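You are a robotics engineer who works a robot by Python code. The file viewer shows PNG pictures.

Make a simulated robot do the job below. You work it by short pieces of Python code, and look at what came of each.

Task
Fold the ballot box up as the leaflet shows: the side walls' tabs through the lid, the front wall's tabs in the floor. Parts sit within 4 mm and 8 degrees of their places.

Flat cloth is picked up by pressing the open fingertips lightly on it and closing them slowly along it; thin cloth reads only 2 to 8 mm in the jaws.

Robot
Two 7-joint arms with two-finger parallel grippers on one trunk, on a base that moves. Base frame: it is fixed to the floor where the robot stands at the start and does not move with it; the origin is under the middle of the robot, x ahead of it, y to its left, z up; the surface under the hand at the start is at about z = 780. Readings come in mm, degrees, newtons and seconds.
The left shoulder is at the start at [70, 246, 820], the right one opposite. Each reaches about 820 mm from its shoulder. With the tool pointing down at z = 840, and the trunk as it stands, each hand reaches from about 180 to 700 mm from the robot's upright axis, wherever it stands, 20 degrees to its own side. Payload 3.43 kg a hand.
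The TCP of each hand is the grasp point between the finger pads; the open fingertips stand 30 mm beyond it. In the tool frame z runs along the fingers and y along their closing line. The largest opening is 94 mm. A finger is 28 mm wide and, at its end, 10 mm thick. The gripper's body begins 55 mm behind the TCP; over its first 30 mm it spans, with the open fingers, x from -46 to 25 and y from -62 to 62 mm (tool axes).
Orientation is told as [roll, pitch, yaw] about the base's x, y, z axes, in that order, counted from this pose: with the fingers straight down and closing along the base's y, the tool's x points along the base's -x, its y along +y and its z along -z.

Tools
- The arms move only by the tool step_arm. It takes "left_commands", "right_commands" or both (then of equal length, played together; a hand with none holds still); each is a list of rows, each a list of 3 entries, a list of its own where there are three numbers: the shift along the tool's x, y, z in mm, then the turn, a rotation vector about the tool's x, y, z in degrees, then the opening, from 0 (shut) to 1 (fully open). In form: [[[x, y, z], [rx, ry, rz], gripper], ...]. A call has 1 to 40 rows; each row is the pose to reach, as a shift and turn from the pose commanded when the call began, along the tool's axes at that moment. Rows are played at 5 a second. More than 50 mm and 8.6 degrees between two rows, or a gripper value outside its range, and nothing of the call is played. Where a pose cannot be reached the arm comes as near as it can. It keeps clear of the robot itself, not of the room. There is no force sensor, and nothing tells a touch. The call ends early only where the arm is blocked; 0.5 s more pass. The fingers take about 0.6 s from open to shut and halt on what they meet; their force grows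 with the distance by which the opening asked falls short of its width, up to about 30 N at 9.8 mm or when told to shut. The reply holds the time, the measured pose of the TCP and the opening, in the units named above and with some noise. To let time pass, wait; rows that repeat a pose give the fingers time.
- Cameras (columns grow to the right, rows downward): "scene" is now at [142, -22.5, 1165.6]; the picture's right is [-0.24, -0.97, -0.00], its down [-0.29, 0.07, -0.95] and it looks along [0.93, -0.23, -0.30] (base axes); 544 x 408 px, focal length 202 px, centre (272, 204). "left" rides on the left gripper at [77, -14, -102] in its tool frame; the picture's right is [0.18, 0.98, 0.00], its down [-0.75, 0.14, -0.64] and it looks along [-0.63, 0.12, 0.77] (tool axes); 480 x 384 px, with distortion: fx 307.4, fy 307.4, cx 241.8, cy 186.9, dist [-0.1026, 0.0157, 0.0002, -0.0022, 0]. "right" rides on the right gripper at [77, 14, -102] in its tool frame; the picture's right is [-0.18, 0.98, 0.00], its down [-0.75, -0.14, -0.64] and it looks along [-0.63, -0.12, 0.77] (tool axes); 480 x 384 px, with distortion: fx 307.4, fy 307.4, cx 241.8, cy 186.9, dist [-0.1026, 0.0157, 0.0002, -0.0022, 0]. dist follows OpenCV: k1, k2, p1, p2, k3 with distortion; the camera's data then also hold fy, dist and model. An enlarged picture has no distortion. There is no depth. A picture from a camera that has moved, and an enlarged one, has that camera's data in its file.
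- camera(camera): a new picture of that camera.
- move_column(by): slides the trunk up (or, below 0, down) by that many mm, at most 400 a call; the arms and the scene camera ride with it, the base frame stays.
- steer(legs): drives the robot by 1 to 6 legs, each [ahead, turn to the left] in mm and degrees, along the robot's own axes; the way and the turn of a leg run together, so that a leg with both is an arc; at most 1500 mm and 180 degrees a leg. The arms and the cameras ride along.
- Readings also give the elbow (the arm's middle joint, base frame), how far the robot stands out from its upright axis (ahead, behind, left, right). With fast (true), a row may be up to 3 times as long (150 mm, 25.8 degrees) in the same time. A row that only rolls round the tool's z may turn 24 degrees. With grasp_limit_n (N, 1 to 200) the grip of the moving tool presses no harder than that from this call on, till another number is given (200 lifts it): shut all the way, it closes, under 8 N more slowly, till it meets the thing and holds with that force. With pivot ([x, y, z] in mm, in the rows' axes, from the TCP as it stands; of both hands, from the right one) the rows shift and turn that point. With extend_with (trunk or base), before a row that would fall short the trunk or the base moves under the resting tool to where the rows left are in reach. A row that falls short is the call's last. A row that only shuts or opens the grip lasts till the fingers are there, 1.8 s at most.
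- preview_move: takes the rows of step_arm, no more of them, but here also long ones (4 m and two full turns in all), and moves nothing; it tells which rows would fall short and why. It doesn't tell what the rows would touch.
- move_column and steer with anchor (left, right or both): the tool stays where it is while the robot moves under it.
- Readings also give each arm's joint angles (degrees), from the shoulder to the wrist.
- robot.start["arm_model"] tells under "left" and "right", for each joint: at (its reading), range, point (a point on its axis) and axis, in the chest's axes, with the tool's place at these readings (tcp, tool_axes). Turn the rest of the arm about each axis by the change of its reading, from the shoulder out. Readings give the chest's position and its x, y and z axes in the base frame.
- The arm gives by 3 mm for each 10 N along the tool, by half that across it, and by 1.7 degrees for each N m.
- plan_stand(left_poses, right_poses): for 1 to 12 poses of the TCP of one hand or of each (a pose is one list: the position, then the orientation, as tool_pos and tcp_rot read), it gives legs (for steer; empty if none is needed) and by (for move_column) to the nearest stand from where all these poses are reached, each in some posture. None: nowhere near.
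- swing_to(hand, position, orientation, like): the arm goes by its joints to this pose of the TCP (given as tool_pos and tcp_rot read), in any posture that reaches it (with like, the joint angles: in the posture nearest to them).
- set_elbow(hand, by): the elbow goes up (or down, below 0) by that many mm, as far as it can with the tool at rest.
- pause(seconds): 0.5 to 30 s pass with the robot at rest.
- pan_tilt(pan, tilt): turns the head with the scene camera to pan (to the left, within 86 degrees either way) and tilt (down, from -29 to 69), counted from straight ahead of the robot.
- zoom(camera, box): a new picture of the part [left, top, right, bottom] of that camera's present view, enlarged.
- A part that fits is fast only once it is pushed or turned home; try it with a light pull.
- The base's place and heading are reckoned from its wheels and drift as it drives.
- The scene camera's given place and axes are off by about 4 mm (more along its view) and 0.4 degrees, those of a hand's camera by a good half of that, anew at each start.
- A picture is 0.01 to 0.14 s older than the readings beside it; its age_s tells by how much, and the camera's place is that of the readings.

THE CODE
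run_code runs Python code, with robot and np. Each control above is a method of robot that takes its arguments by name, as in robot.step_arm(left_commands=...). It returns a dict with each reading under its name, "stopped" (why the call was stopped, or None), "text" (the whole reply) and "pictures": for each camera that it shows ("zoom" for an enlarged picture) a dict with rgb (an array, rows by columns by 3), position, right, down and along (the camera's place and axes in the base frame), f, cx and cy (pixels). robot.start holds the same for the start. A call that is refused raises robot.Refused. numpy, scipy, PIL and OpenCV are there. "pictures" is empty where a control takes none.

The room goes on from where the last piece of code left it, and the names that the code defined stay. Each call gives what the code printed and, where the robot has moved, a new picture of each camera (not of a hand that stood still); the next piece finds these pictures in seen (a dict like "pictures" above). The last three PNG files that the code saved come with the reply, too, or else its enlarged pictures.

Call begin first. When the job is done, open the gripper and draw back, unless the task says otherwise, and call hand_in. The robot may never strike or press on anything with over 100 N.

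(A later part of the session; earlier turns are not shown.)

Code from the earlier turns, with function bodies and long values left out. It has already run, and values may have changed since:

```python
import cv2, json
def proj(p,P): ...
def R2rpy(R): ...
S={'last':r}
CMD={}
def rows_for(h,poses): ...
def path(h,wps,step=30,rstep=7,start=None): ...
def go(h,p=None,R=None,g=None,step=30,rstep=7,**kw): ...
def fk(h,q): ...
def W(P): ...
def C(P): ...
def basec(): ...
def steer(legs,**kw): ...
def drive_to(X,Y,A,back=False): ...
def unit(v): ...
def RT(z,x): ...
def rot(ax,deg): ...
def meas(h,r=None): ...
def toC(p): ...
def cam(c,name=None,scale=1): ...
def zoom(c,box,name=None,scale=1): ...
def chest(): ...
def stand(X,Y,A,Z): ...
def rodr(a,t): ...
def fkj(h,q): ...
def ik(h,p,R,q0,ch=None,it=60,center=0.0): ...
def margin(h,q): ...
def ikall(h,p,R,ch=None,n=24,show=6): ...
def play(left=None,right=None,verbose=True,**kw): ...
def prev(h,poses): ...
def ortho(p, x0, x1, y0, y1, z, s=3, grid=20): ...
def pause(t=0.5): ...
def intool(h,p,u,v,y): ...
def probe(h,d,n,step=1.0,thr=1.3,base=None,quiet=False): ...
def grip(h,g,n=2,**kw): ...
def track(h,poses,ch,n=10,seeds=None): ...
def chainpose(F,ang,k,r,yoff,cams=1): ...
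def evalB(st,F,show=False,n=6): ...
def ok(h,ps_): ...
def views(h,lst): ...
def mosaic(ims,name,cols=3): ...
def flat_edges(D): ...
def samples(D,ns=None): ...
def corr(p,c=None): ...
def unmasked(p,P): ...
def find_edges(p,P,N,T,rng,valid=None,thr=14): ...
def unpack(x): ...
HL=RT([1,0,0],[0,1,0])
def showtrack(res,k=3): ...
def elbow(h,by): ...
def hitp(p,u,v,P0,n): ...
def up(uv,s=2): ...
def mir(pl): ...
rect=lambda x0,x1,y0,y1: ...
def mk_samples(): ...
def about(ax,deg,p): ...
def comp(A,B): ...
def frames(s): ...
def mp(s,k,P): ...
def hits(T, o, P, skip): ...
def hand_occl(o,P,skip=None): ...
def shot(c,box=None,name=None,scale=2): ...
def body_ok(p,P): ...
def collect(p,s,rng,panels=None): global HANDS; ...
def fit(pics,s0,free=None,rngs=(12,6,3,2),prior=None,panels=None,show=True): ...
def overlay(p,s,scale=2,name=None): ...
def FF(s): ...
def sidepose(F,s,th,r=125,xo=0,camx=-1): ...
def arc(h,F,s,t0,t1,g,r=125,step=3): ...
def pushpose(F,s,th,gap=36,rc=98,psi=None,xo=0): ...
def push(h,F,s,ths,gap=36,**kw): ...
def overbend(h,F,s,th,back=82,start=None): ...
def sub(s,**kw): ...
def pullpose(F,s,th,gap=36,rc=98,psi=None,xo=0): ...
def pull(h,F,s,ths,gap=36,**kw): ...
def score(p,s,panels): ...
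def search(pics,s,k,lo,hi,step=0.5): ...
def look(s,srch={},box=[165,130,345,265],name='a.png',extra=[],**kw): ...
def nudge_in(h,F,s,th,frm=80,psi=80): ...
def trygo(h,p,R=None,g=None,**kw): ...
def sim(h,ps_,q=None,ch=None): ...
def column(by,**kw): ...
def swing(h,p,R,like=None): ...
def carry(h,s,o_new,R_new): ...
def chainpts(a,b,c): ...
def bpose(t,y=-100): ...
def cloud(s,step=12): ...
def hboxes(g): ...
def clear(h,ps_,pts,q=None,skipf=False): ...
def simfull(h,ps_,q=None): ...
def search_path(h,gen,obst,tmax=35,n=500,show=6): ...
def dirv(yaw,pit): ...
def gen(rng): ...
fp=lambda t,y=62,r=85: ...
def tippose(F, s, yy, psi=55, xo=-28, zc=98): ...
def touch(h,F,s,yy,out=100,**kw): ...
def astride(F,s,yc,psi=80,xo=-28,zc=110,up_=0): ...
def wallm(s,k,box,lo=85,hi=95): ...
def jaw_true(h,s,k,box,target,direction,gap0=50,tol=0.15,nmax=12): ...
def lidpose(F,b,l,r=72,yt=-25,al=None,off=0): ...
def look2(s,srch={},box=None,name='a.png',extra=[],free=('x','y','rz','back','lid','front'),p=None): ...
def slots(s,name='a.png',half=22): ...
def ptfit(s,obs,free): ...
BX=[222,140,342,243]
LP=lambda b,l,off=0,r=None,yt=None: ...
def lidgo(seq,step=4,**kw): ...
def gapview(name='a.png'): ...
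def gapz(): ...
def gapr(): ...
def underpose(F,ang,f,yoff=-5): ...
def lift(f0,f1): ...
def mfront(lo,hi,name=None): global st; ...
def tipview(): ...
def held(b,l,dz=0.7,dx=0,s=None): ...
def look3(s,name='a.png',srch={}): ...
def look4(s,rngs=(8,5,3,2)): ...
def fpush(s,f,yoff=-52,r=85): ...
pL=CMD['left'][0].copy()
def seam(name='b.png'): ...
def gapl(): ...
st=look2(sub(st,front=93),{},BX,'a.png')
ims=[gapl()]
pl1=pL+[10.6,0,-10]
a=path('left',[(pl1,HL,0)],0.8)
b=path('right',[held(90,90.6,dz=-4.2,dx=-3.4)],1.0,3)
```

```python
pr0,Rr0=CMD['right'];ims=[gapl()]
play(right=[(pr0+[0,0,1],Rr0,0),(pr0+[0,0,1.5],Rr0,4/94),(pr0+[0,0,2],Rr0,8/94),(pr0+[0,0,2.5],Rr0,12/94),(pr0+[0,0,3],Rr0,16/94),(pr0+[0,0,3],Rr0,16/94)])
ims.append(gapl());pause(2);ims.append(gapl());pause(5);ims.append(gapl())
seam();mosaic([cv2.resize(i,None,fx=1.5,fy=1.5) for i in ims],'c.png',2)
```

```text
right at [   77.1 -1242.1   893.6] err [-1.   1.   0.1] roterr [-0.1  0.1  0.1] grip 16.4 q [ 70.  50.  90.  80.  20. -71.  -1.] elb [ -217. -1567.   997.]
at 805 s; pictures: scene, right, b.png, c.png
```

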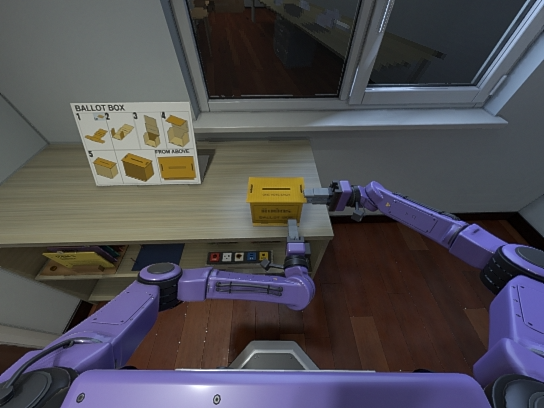

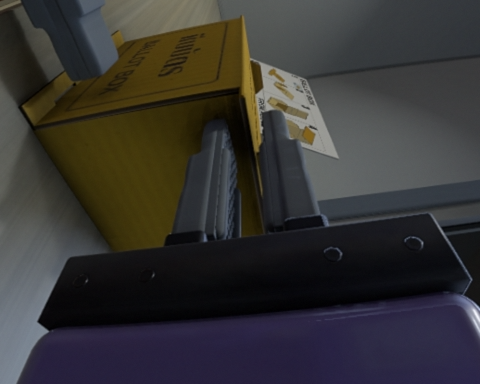

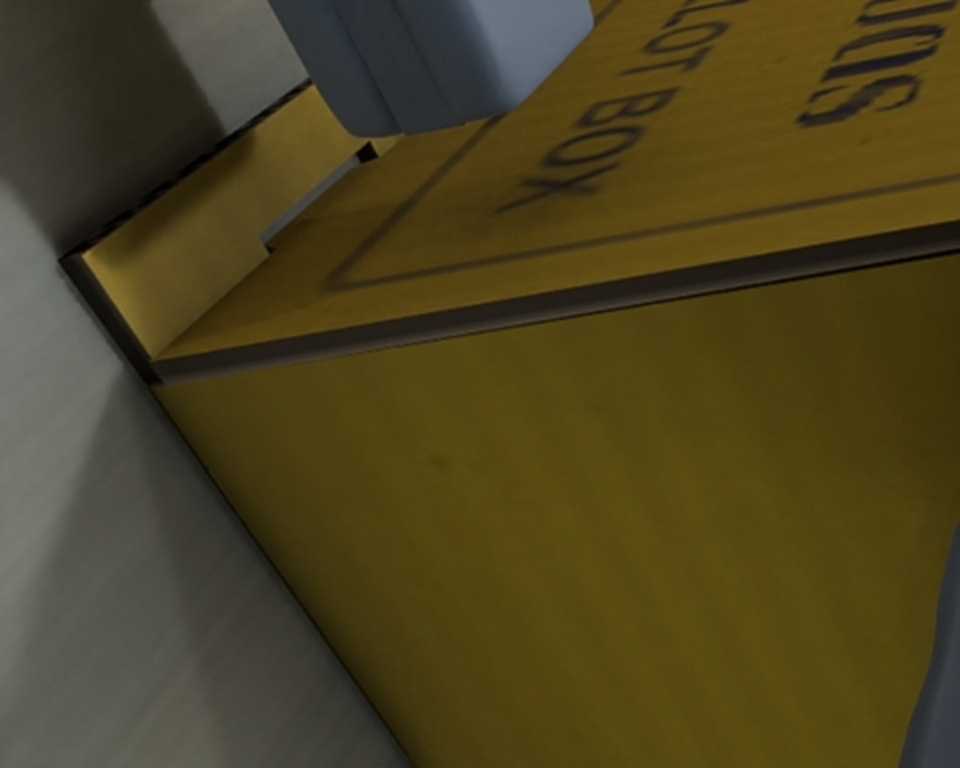

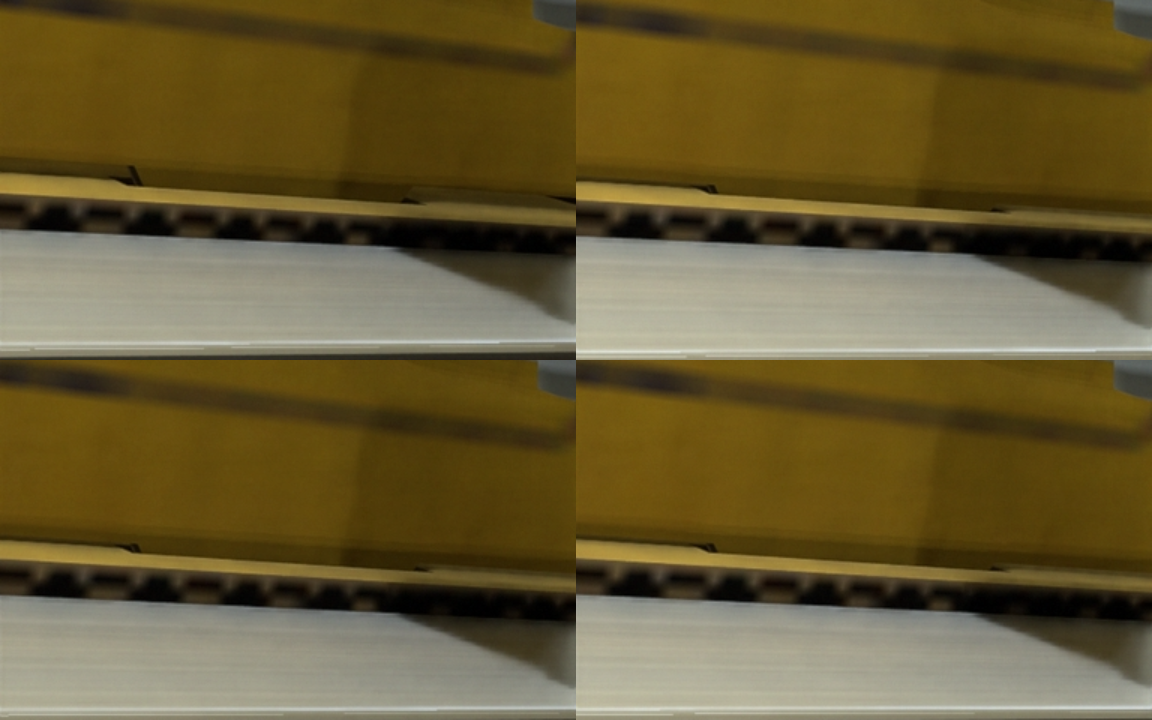

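```python
pr1,Rr1=CMD['right'];ims=[gapl()]
play(right=[(pr1,Rr1,11/94)]*3,verbose=False)
for dz in (3,5,7,9):
    go('right',pr1+[0,0,dz],Rr1,11/94,step=1.5);ims.append(gapl())
pause(2);ims.append(gapl())
mosaic(ims,'c.png',3);seam()
```

```text
right at [   77.2 -1242.2   897.3] err [-1.   0.9  0.8] roterr [-0.1  0.1  0.1] grip 11.2 q [ 70.  50.  90.  80.  20. -71.  -1.] elb [ -216. -1565.  1002.]
right at [   77.1 -1242.9   899. ] err [-1.   0.3  0.5] roterr [-0.1  0.1  0.1] grip 11.3 q [ 70.  50.  90.  80.  20. -71.  -1.] elb [ -214. -1569.  1002.]
right at [   76.5 -1243.1   901.2] err [-1.6  0.1  0.7] roterr [-0.1  0.1  0.1] grip 11.3 q [ 71.  51.  90.  80.  20. -71.  -1.] elb [ -214. -1568.  1002.]
right at [   77.1 -1242.    903.6] err [-1.   1.1  1.1] roterr [-0.1  0.1  0.1] grip 11.3 q [ 71.  51.  90.  81.  20. -71.  -0.] elb [ -217. -1569.  1004.]
at 811 s; pictures: scene, right, c.png, b.png
```

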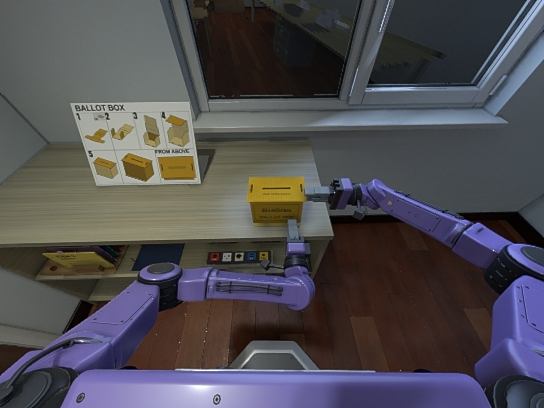

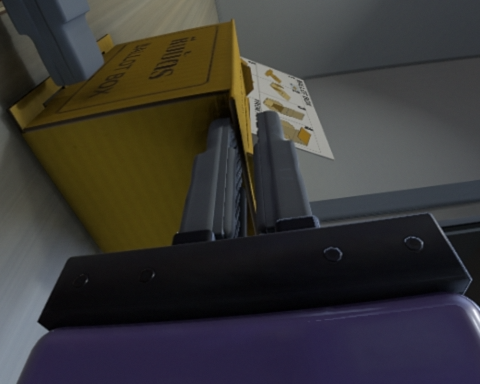

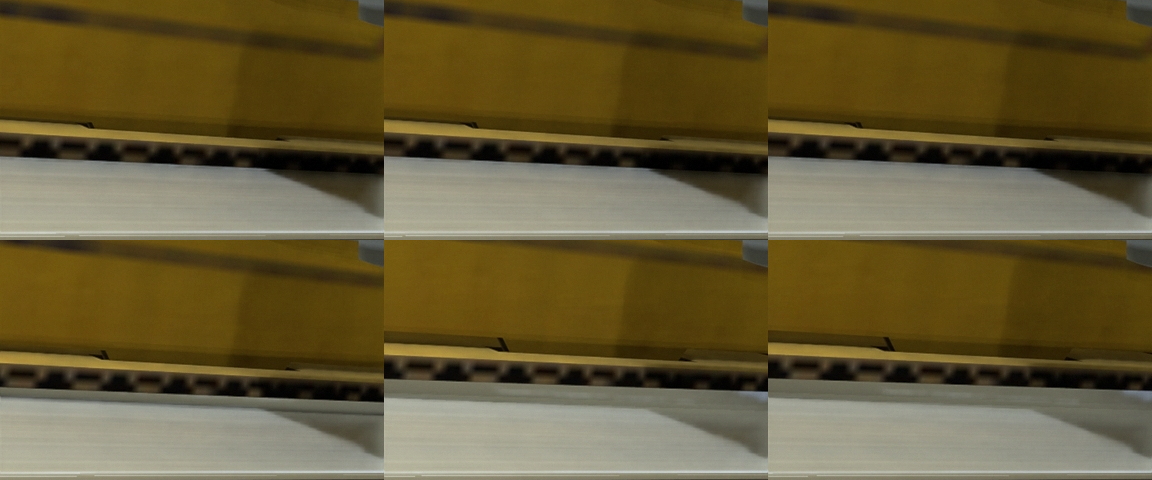

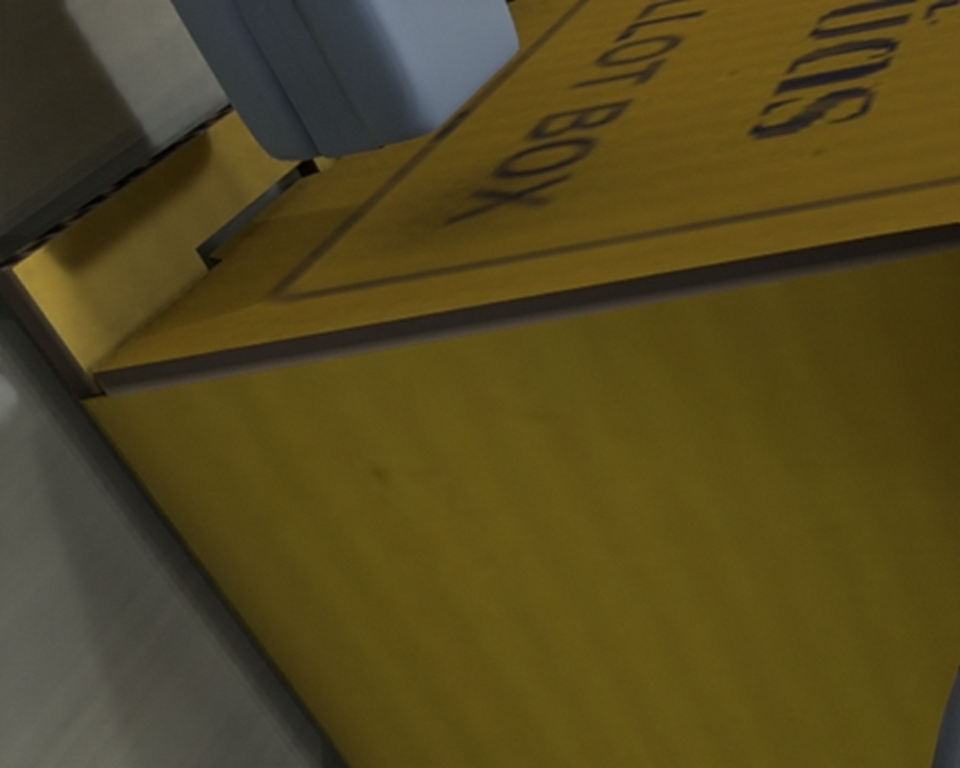

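```python
ims=[gapl()]
for dz in (6,3,0.5):
    go('right',pr1+[0,0,dz],Rr1,11/94,step=1.2);ims.append(gapl())
play(right=[(pr1+[0,0,0.5],Rr1,18/94)]*3,verbose=False)
go('right',pr1+[0,-30,0.5],Rr1,18/94,step=5);ims.append(gapl())
pause(10);ims.append(gapl())
mosaic(ims,'c.png',3)
p=shot('scene',[240,168,320,228],'b.png',2)
```

```text
right at [   76.6 -1242.7   899.8] err [-1.5  0.4  0.3] roterr [-0.1  0.1  0.1] grip 11.2 q [ 71.  51.  90.  80.  20. -71.  -1.] elb [ -216. -1570.  1002.]
right at [   77.5 -1242.3   897.7] err [-0.6  0.8  1.2] roterr [-0.1  0.1 -0. ] grip 11.2 q [ 70.  50.  90.  80.  20. -71.  -1.] elb [ -215. -1568.  1000.]
right at [   76.5 -1241.3   894.7] err [-1.6  1.9  0.7] roterr [-0.1  0.1  0.1] grip 11.2 q [ 70.  50.  90.  80.  20. -71.  -1.] elb [ -215. -1568.  1000.]
right at [   76.9 -1272.5   894.4] err [-1.3  0.7  0.4] roterr [-0.1  0.1  0.1] grip 18.4 q [ 70.  53.  90.  78.  22. -76.   0.] elb [ -223. -1576.  1004.]
at 827 s; pictures: scene, right, c.png, b.png
```

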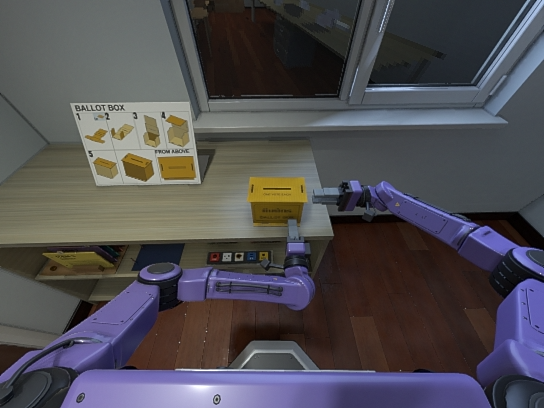

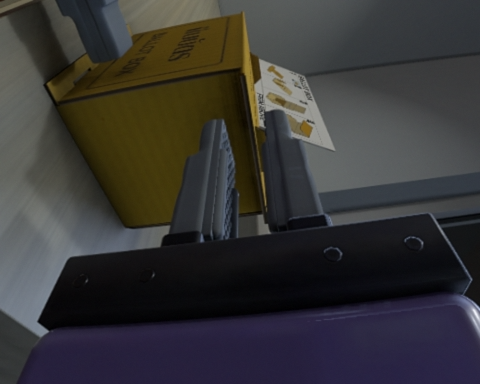

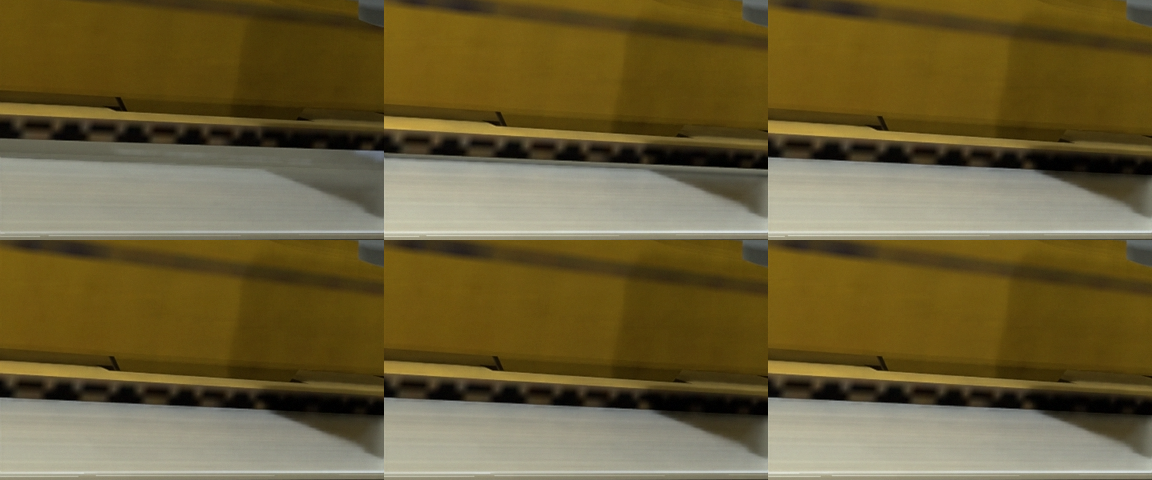

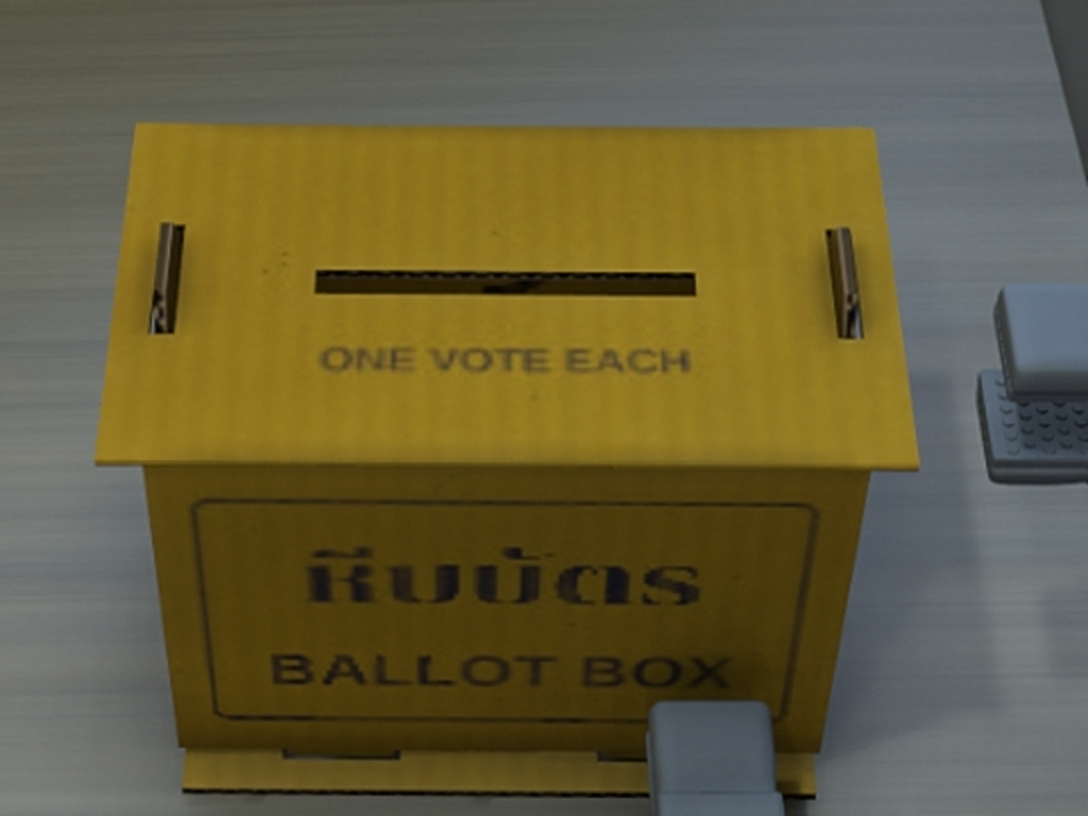

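```python
go('left',CMD['left'][0]+[-8,0,0],HL,0,step=4)
st=look2(sub(st,back=90,lid=90,front=90),{},BX,None);print(st)
F=FF(st)
pz,Rz=LP(90,88.5,r=88,yt=-10);print(pz)
ps=path('right',[(CMD['right'][0]+[0,-15,55],None,0),(pz+[0,-90,42],Rz,0),(pz+[0,-10,30],Rz,0),(pz+[0,0,8],Rz,0)],15,5)
print(clear('right',ps[:-2],cloud(st)));o_,t_=ok('right',ps);print(t_);assert o_
play(right=ps)
ims=[gapl()]
for dz in (-3,0,2,4,5.5):
    go('right',pz-[0,0,dz],Rz,0,step=1.5);ims.append(gapl())
mosaic(ims,'c.png',3)
```

```text
left at [    0.9 -1179.1   815.4] err [ 0.9 -0.4 -0.9] roterr [ 0.2 -0.4 -0. ] grip 0.2 q [ 47.  10.  83.  98. -82. 115. 148.] elb [-191. -843.  870.]
{'x': 161.08, 'y': -1131.75, 'z': 781.2, 'rx': 0.1, 'ry': 0.0, 'rz': -1.03, 'L': 89.98, 'R': 89.98, 'back': 90.3, 'lid': 89.47, 'front': 92.05} 
   [('s', 'floor', 32, 0.1), ('s', 'L', 1, 1.3), ('s', 'R', 1, 1.1), ('s', 'lid', 58, 0.1), ('s', 'front', 38, 0.2)]
[  161.1 -1131.7   781.2     0.1     0.     -1.     90.     90.     90.3    89.5    92. ]
[   73.1 -1163.1   918. ]
('obj', (22, 11, 0), 'counter', (66, 0, 2))
every row is in reach
right at [   71.4 -1160.9   926.4] err [-1.8  2.2  0.4] roterr [-0.3  0.   0. ] grip 0.1 q [ 92.  44.  78.  90. -13. -53.  29.] elb [ -182. -1541.  1068.]
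right at [   71.9 -1160.7   921.5] err [-1.2  2.3  0.5] roterr [-0.3  0.   0. ] grip 0.1 q [ 92.  44.  78.  90. -13. -52.  28.] elb [ -181. -1545.  1071.]
right at [   71.9 -1162.6   919. ] err [-1.3  0.5  1. ] roterr [-0.2  0.   0. ] grip 0.1 q [ 91.  44.  78.  90. -13. -52.  28.] elb [ -180. -1543.  1070.]
right at [   70.5 -1162.    916.9] err [-2.7  1.   0.9] roterr [-0.   0.   0.1] grip 0.1 q [ 91.  44.  78.  90. -13. -52.  27.] elb [ -178. -1544.  1068.]
right at [   70.6 -1162.    916.5] err [-2.6  1.   2.5] roterr [-0.   0.   0.2] grip 0.1 q [ 91.  44.  78.  90. -13. -52.  27.] elb [ -178. -1544.  1068.]
right at [   71.4 -1162.3   917.1] err [-1.7  0.8  4.6] roterr [ 0.2 -0.2  0.2] grip 0.1 q [ 91.  44.  78.  90. -13. -52.  27.] elb [ -184. -1542.  1066.]
at 836 s; pictures: scene, right, left, z.png, c.png
```

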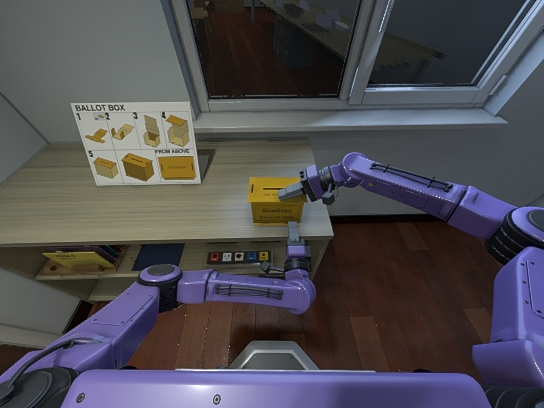

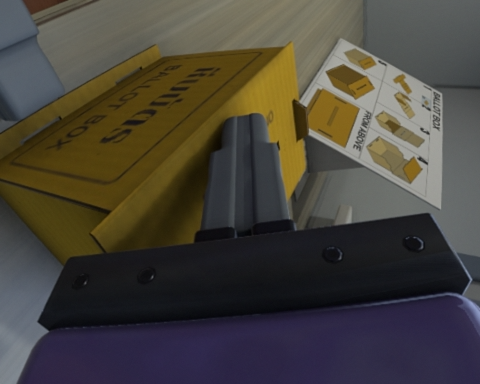

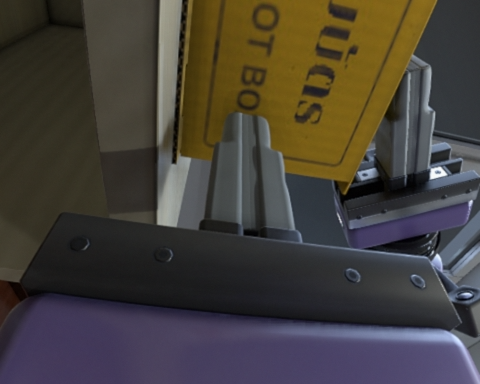

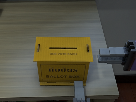

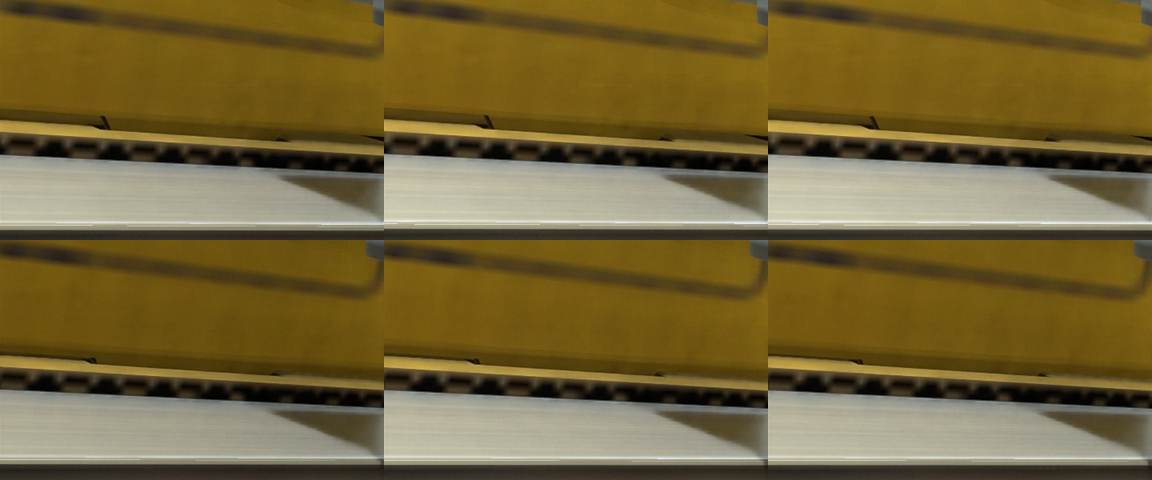

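```python
ims=[gapl()]
go('right',pz+[0,0,6],Rz,0,step=2);ims.append(gapl())
trygo('right',pz+[0,-10,38],Rz,0,step=8)
trygo('right',pz+[-10,-190,70],Rz,0,step=25);ims.append(gapl())
for t in (10,25,25):
    pause(t);ims.append(gapl())
mosaic(ims,'c.png',3)
p=shot('scene',[240,168,320,228],'b.png',2)
```

```text
right at [   71.2 -1161.2   923.2] err [-1.9  1.9 -0.8] roterr [-0.2  0.   0. ] grip 0.1 q [ 92.  44.  78.  90. -13. -52.  28.] elb [ -184. -1543.  1074.]
right at [   70.7 -1172.7   956.8] err [-2.4  0.4  0.8] roterr [-0.2  0.   0. ] grip 0.1 q [ 96.  46.  78.  91. -11. -55.  32.] elb [ -187. -1547.  1087.]
right at [   61.3 -1352.1   988. ] err [-1.8  0.9  0. ] roterr [-0.2  0.   0. ] grip 0.1 q [ 98.  65.  80.  87.  -0. -83.  33.] elb [ -260. -1610.  1086.]
at 901 s; pictures: scene, right, c.png, b.png
```

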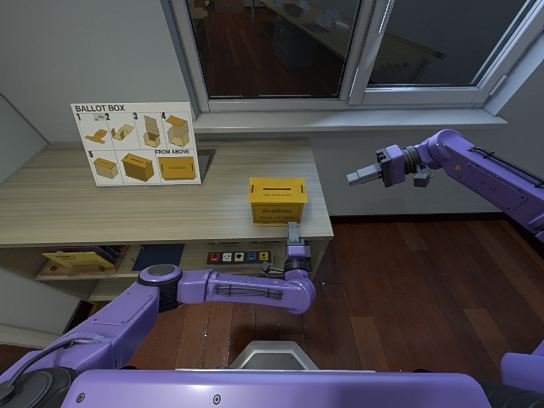

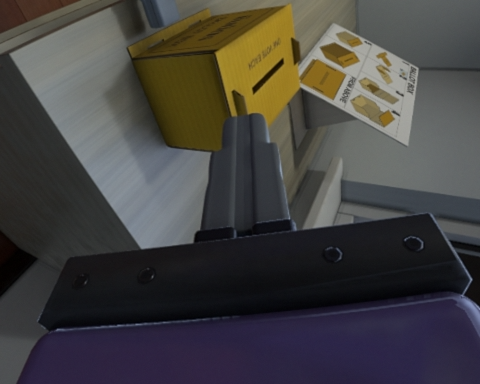

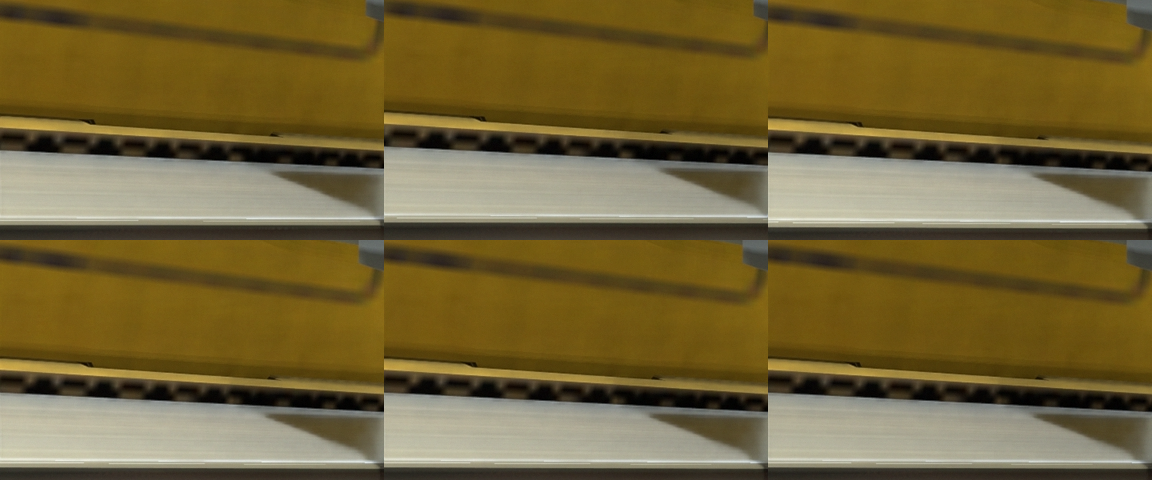

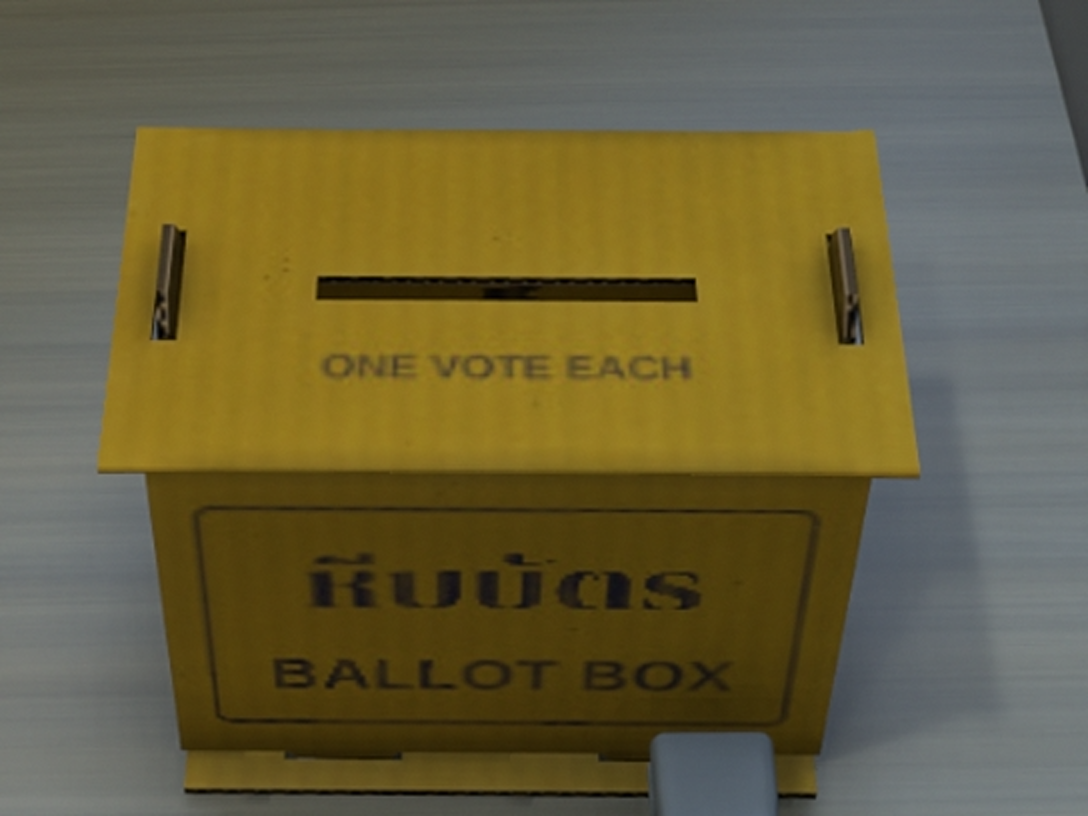

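```python
trygo('left',[-60,-1165,820],HL,0,step=12)
trygo('left',[-75,-1090,910],HL,0,step=20)
try:
    trygo('left',[-75,-980,930],HL,0,step=20)
except RuntimeError as e: print(e)
pl_,Rl_=CMD['left'];pr_,Rr_=CMD['right']
play(left=[(pl_,Rl_,1)]*4,right=[(pr_,Rr_,1)]*4)
pause(5)
st=look2(sub(st,back=90,lid=90,front=90),{},BX,'a.png');print(st)
p=shot('scene',[240,168,320,228],'b.png',2)
p=shot('scene',None,'s.png',2)
```

```text
left at [  -59.1 -1165.8   820.2] err [ 0.9 -0.8  0.2] roterr [ 0.1 -0.3 -0. ] grip 0.2 q [ 42.  13.  81. 107. -94. 125. 138.] elb [-210. -832.  854.]
left at [  -73.8 -1089.5   908.8] err [ 1.2  0.5 -1.2] roterr [ 0.1 -0.3 -0.1] grip 0.2 q [ 44.  28.  87. 133. -94. 128. 125.] elb [-211. -758.  875.]
unreachable: left hand would fall short: row 5, 6 (row 5: joint 4 at its end (1 is at the shoulder); short by 20.0 mm and 0.0 degrees; the last pose is in reach with the trunk moved by 50.0 mm; with extend_with the robot looks for a place from which the rows are in reach)
left at [  -73.4 -1089.7   909.1] err [ 1.6  0.3 -0.9] roterr [ 0.1 -0.3 -0. ] grip 94.0 q [ 44.  28.  87. 133. -94. 128. 125.] elb [-210. -756.  879.]
right at [   61.8 -1351.1   987.4] err [-1.3  1.9 -0.6] roterr [-0.2  0.   0. ] grip 94.1 q [ 98.  65.  80.  87.  -0. -83.  33.] elb [ -261. -1612.  1087.]
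{'x': 161.91, 'y': -1132.15, 'z': 781.2, 'rx': 0.1, 'ry': 0.0, 'rz': -1.02, 'L': 89.98, 'R': 89.98, 'back': 90.82, 'lid': 89.57, 'front': 91.95} 
   [('s', 'floor', 25, 0.1), ('s', 'L', 1, 1.3), ('s', 'R', 2, 1.3), ('s', 'lid', 58, 0.1), ('s', 'front', 38, 0.2)]
[  161.9 -1132.1   781.2     0.1     0.     -1.     90.     90.     90.8    89.6    91.9]
at 911 s; pictures: scene, right, left, a.png, b.png, s.png
```

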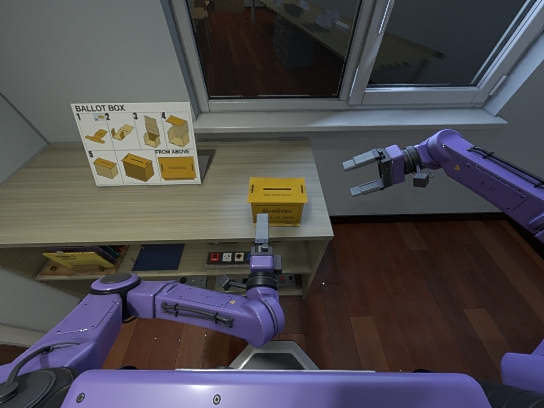

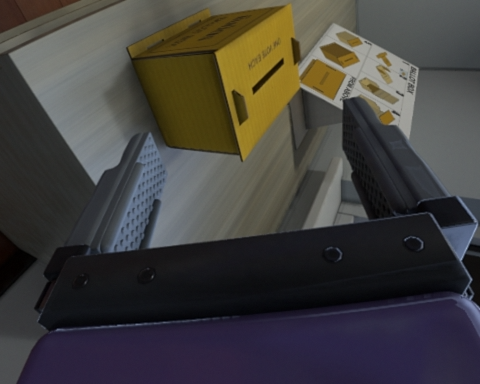

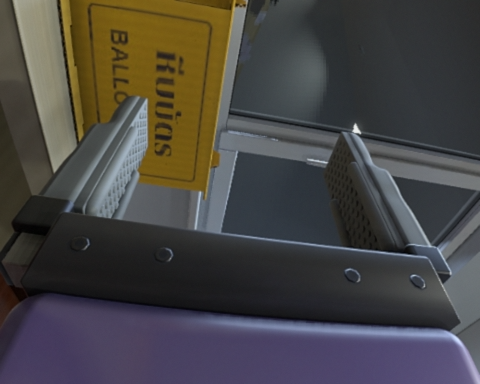

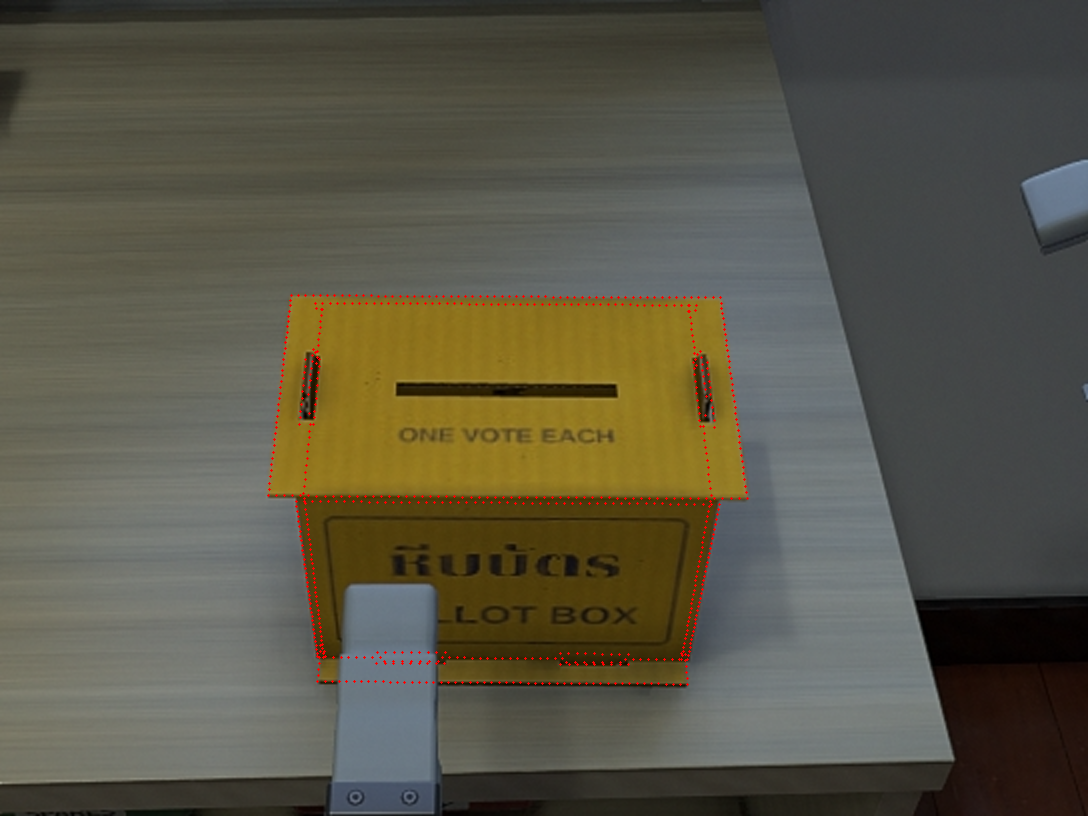

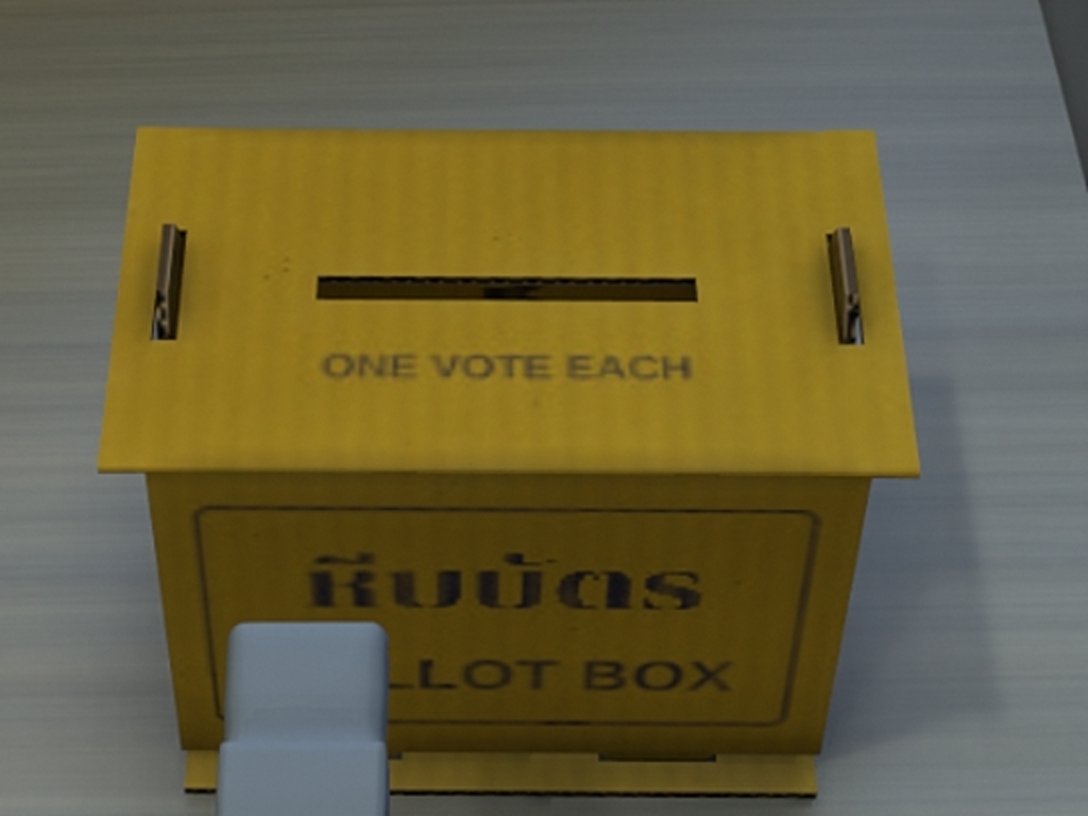

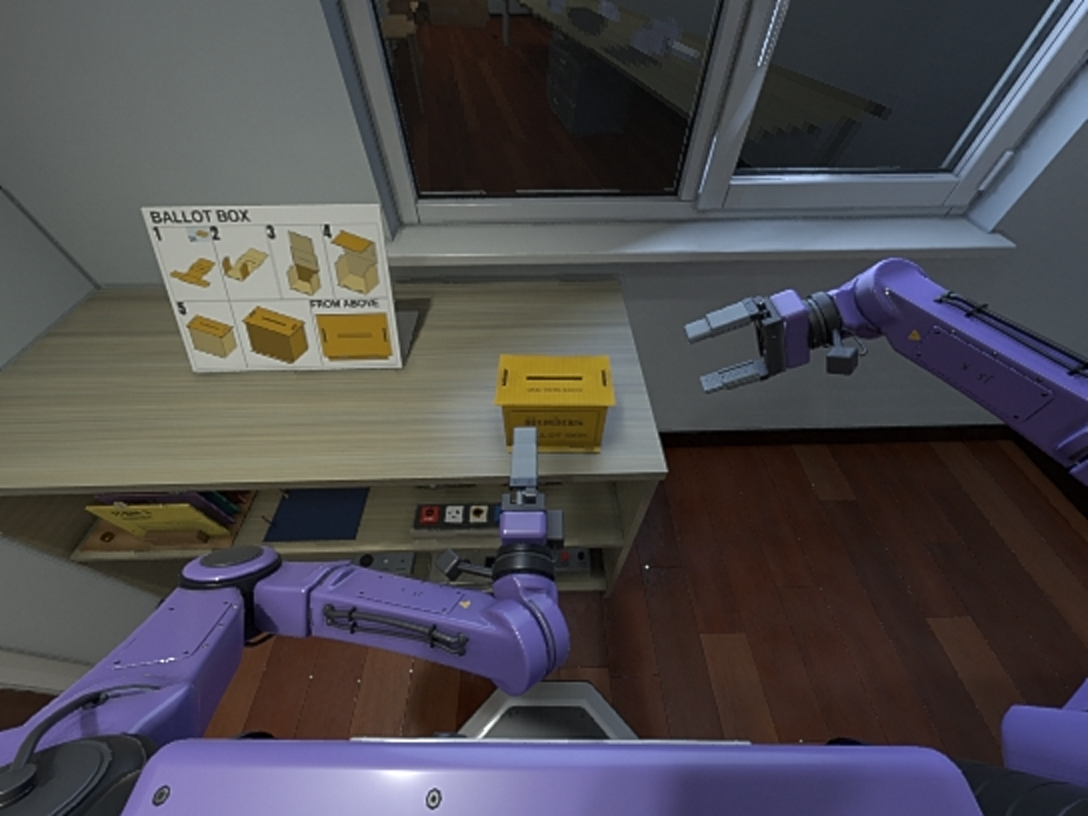

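```python
column(120)
pause(10)
print(meas('left')[0],meas('right')[0],S['last']['stopped'])
p0=shot('scene');c=proj(p0,mp(st,'floor',[[-60,0,60]]))[0]
p=shot('scene',[c[0]-45,c[1]-34,c[0]+45,c[1]+34],'a.png',2)
p1=shot('right');c=proj(p1,mp(st,'floor',[[-60,0,60]]))[0];print(c)
c=np.clip(c,[90,72],[390,312])
p=shot('right',[c[0]-90,c[1]-72,c[0]+90,c[1]+72],'b.png',2)
```

```text
column None [ -473.6 -1112.8  1191.9] [  -74.1 -1090.1  1028.9] [   62.6 -1350.3  1107.1]
[  -72.8 -1089.7  1029.9] [   61.3 -1351.5  1108.4] None
[153.3  74.4]
at 923 s; pictures: scene, right, left, a.png, b.png
```

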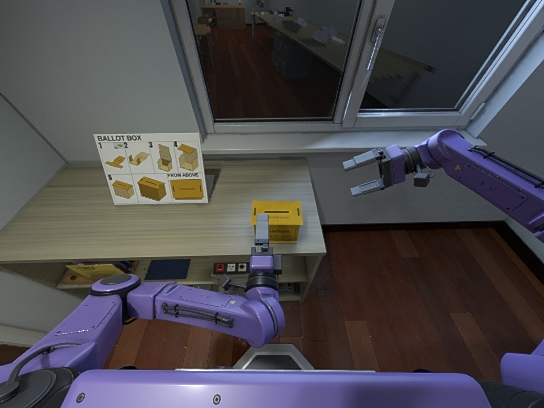

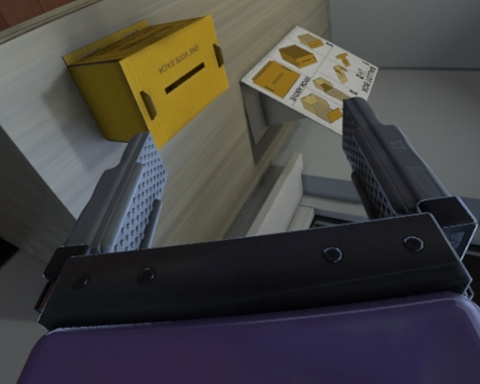

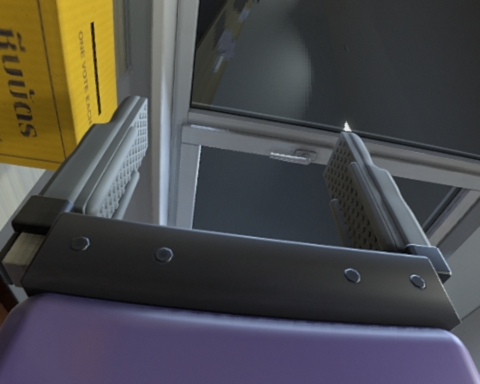

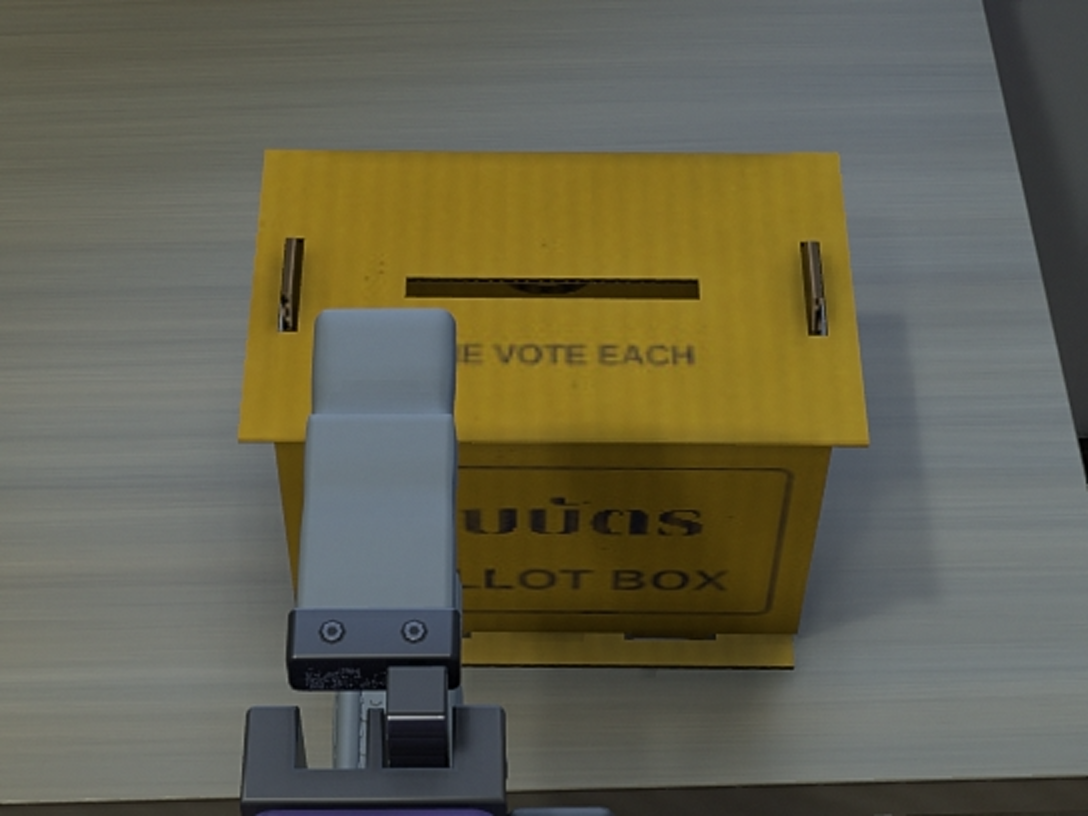

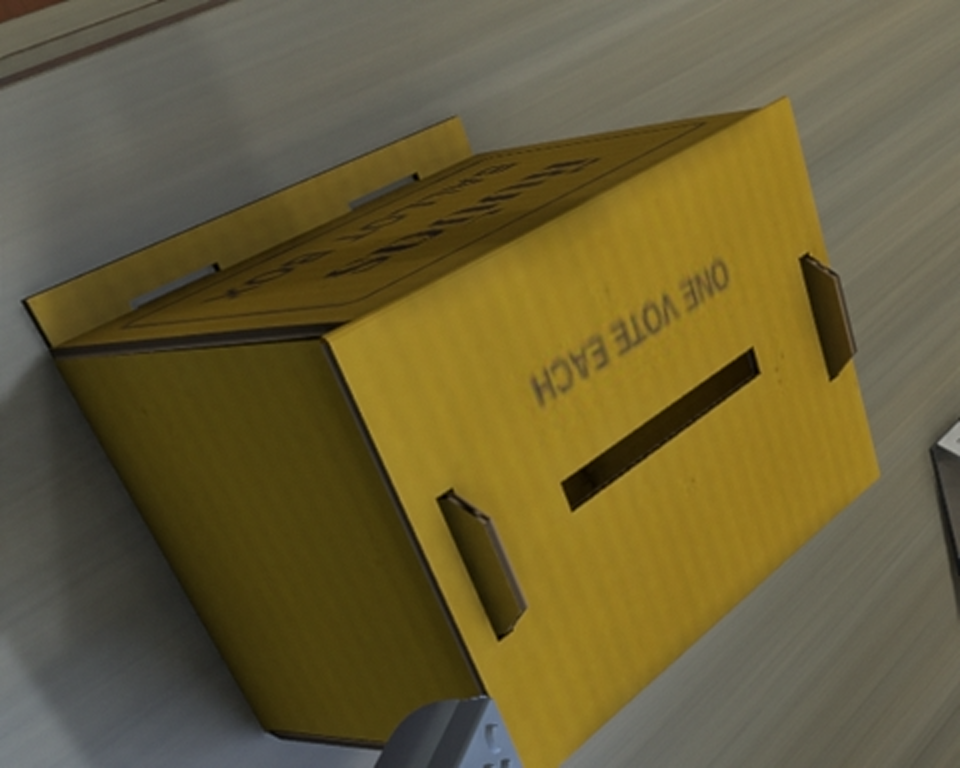

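Request:
hand_in()

```text
Handed in.
```

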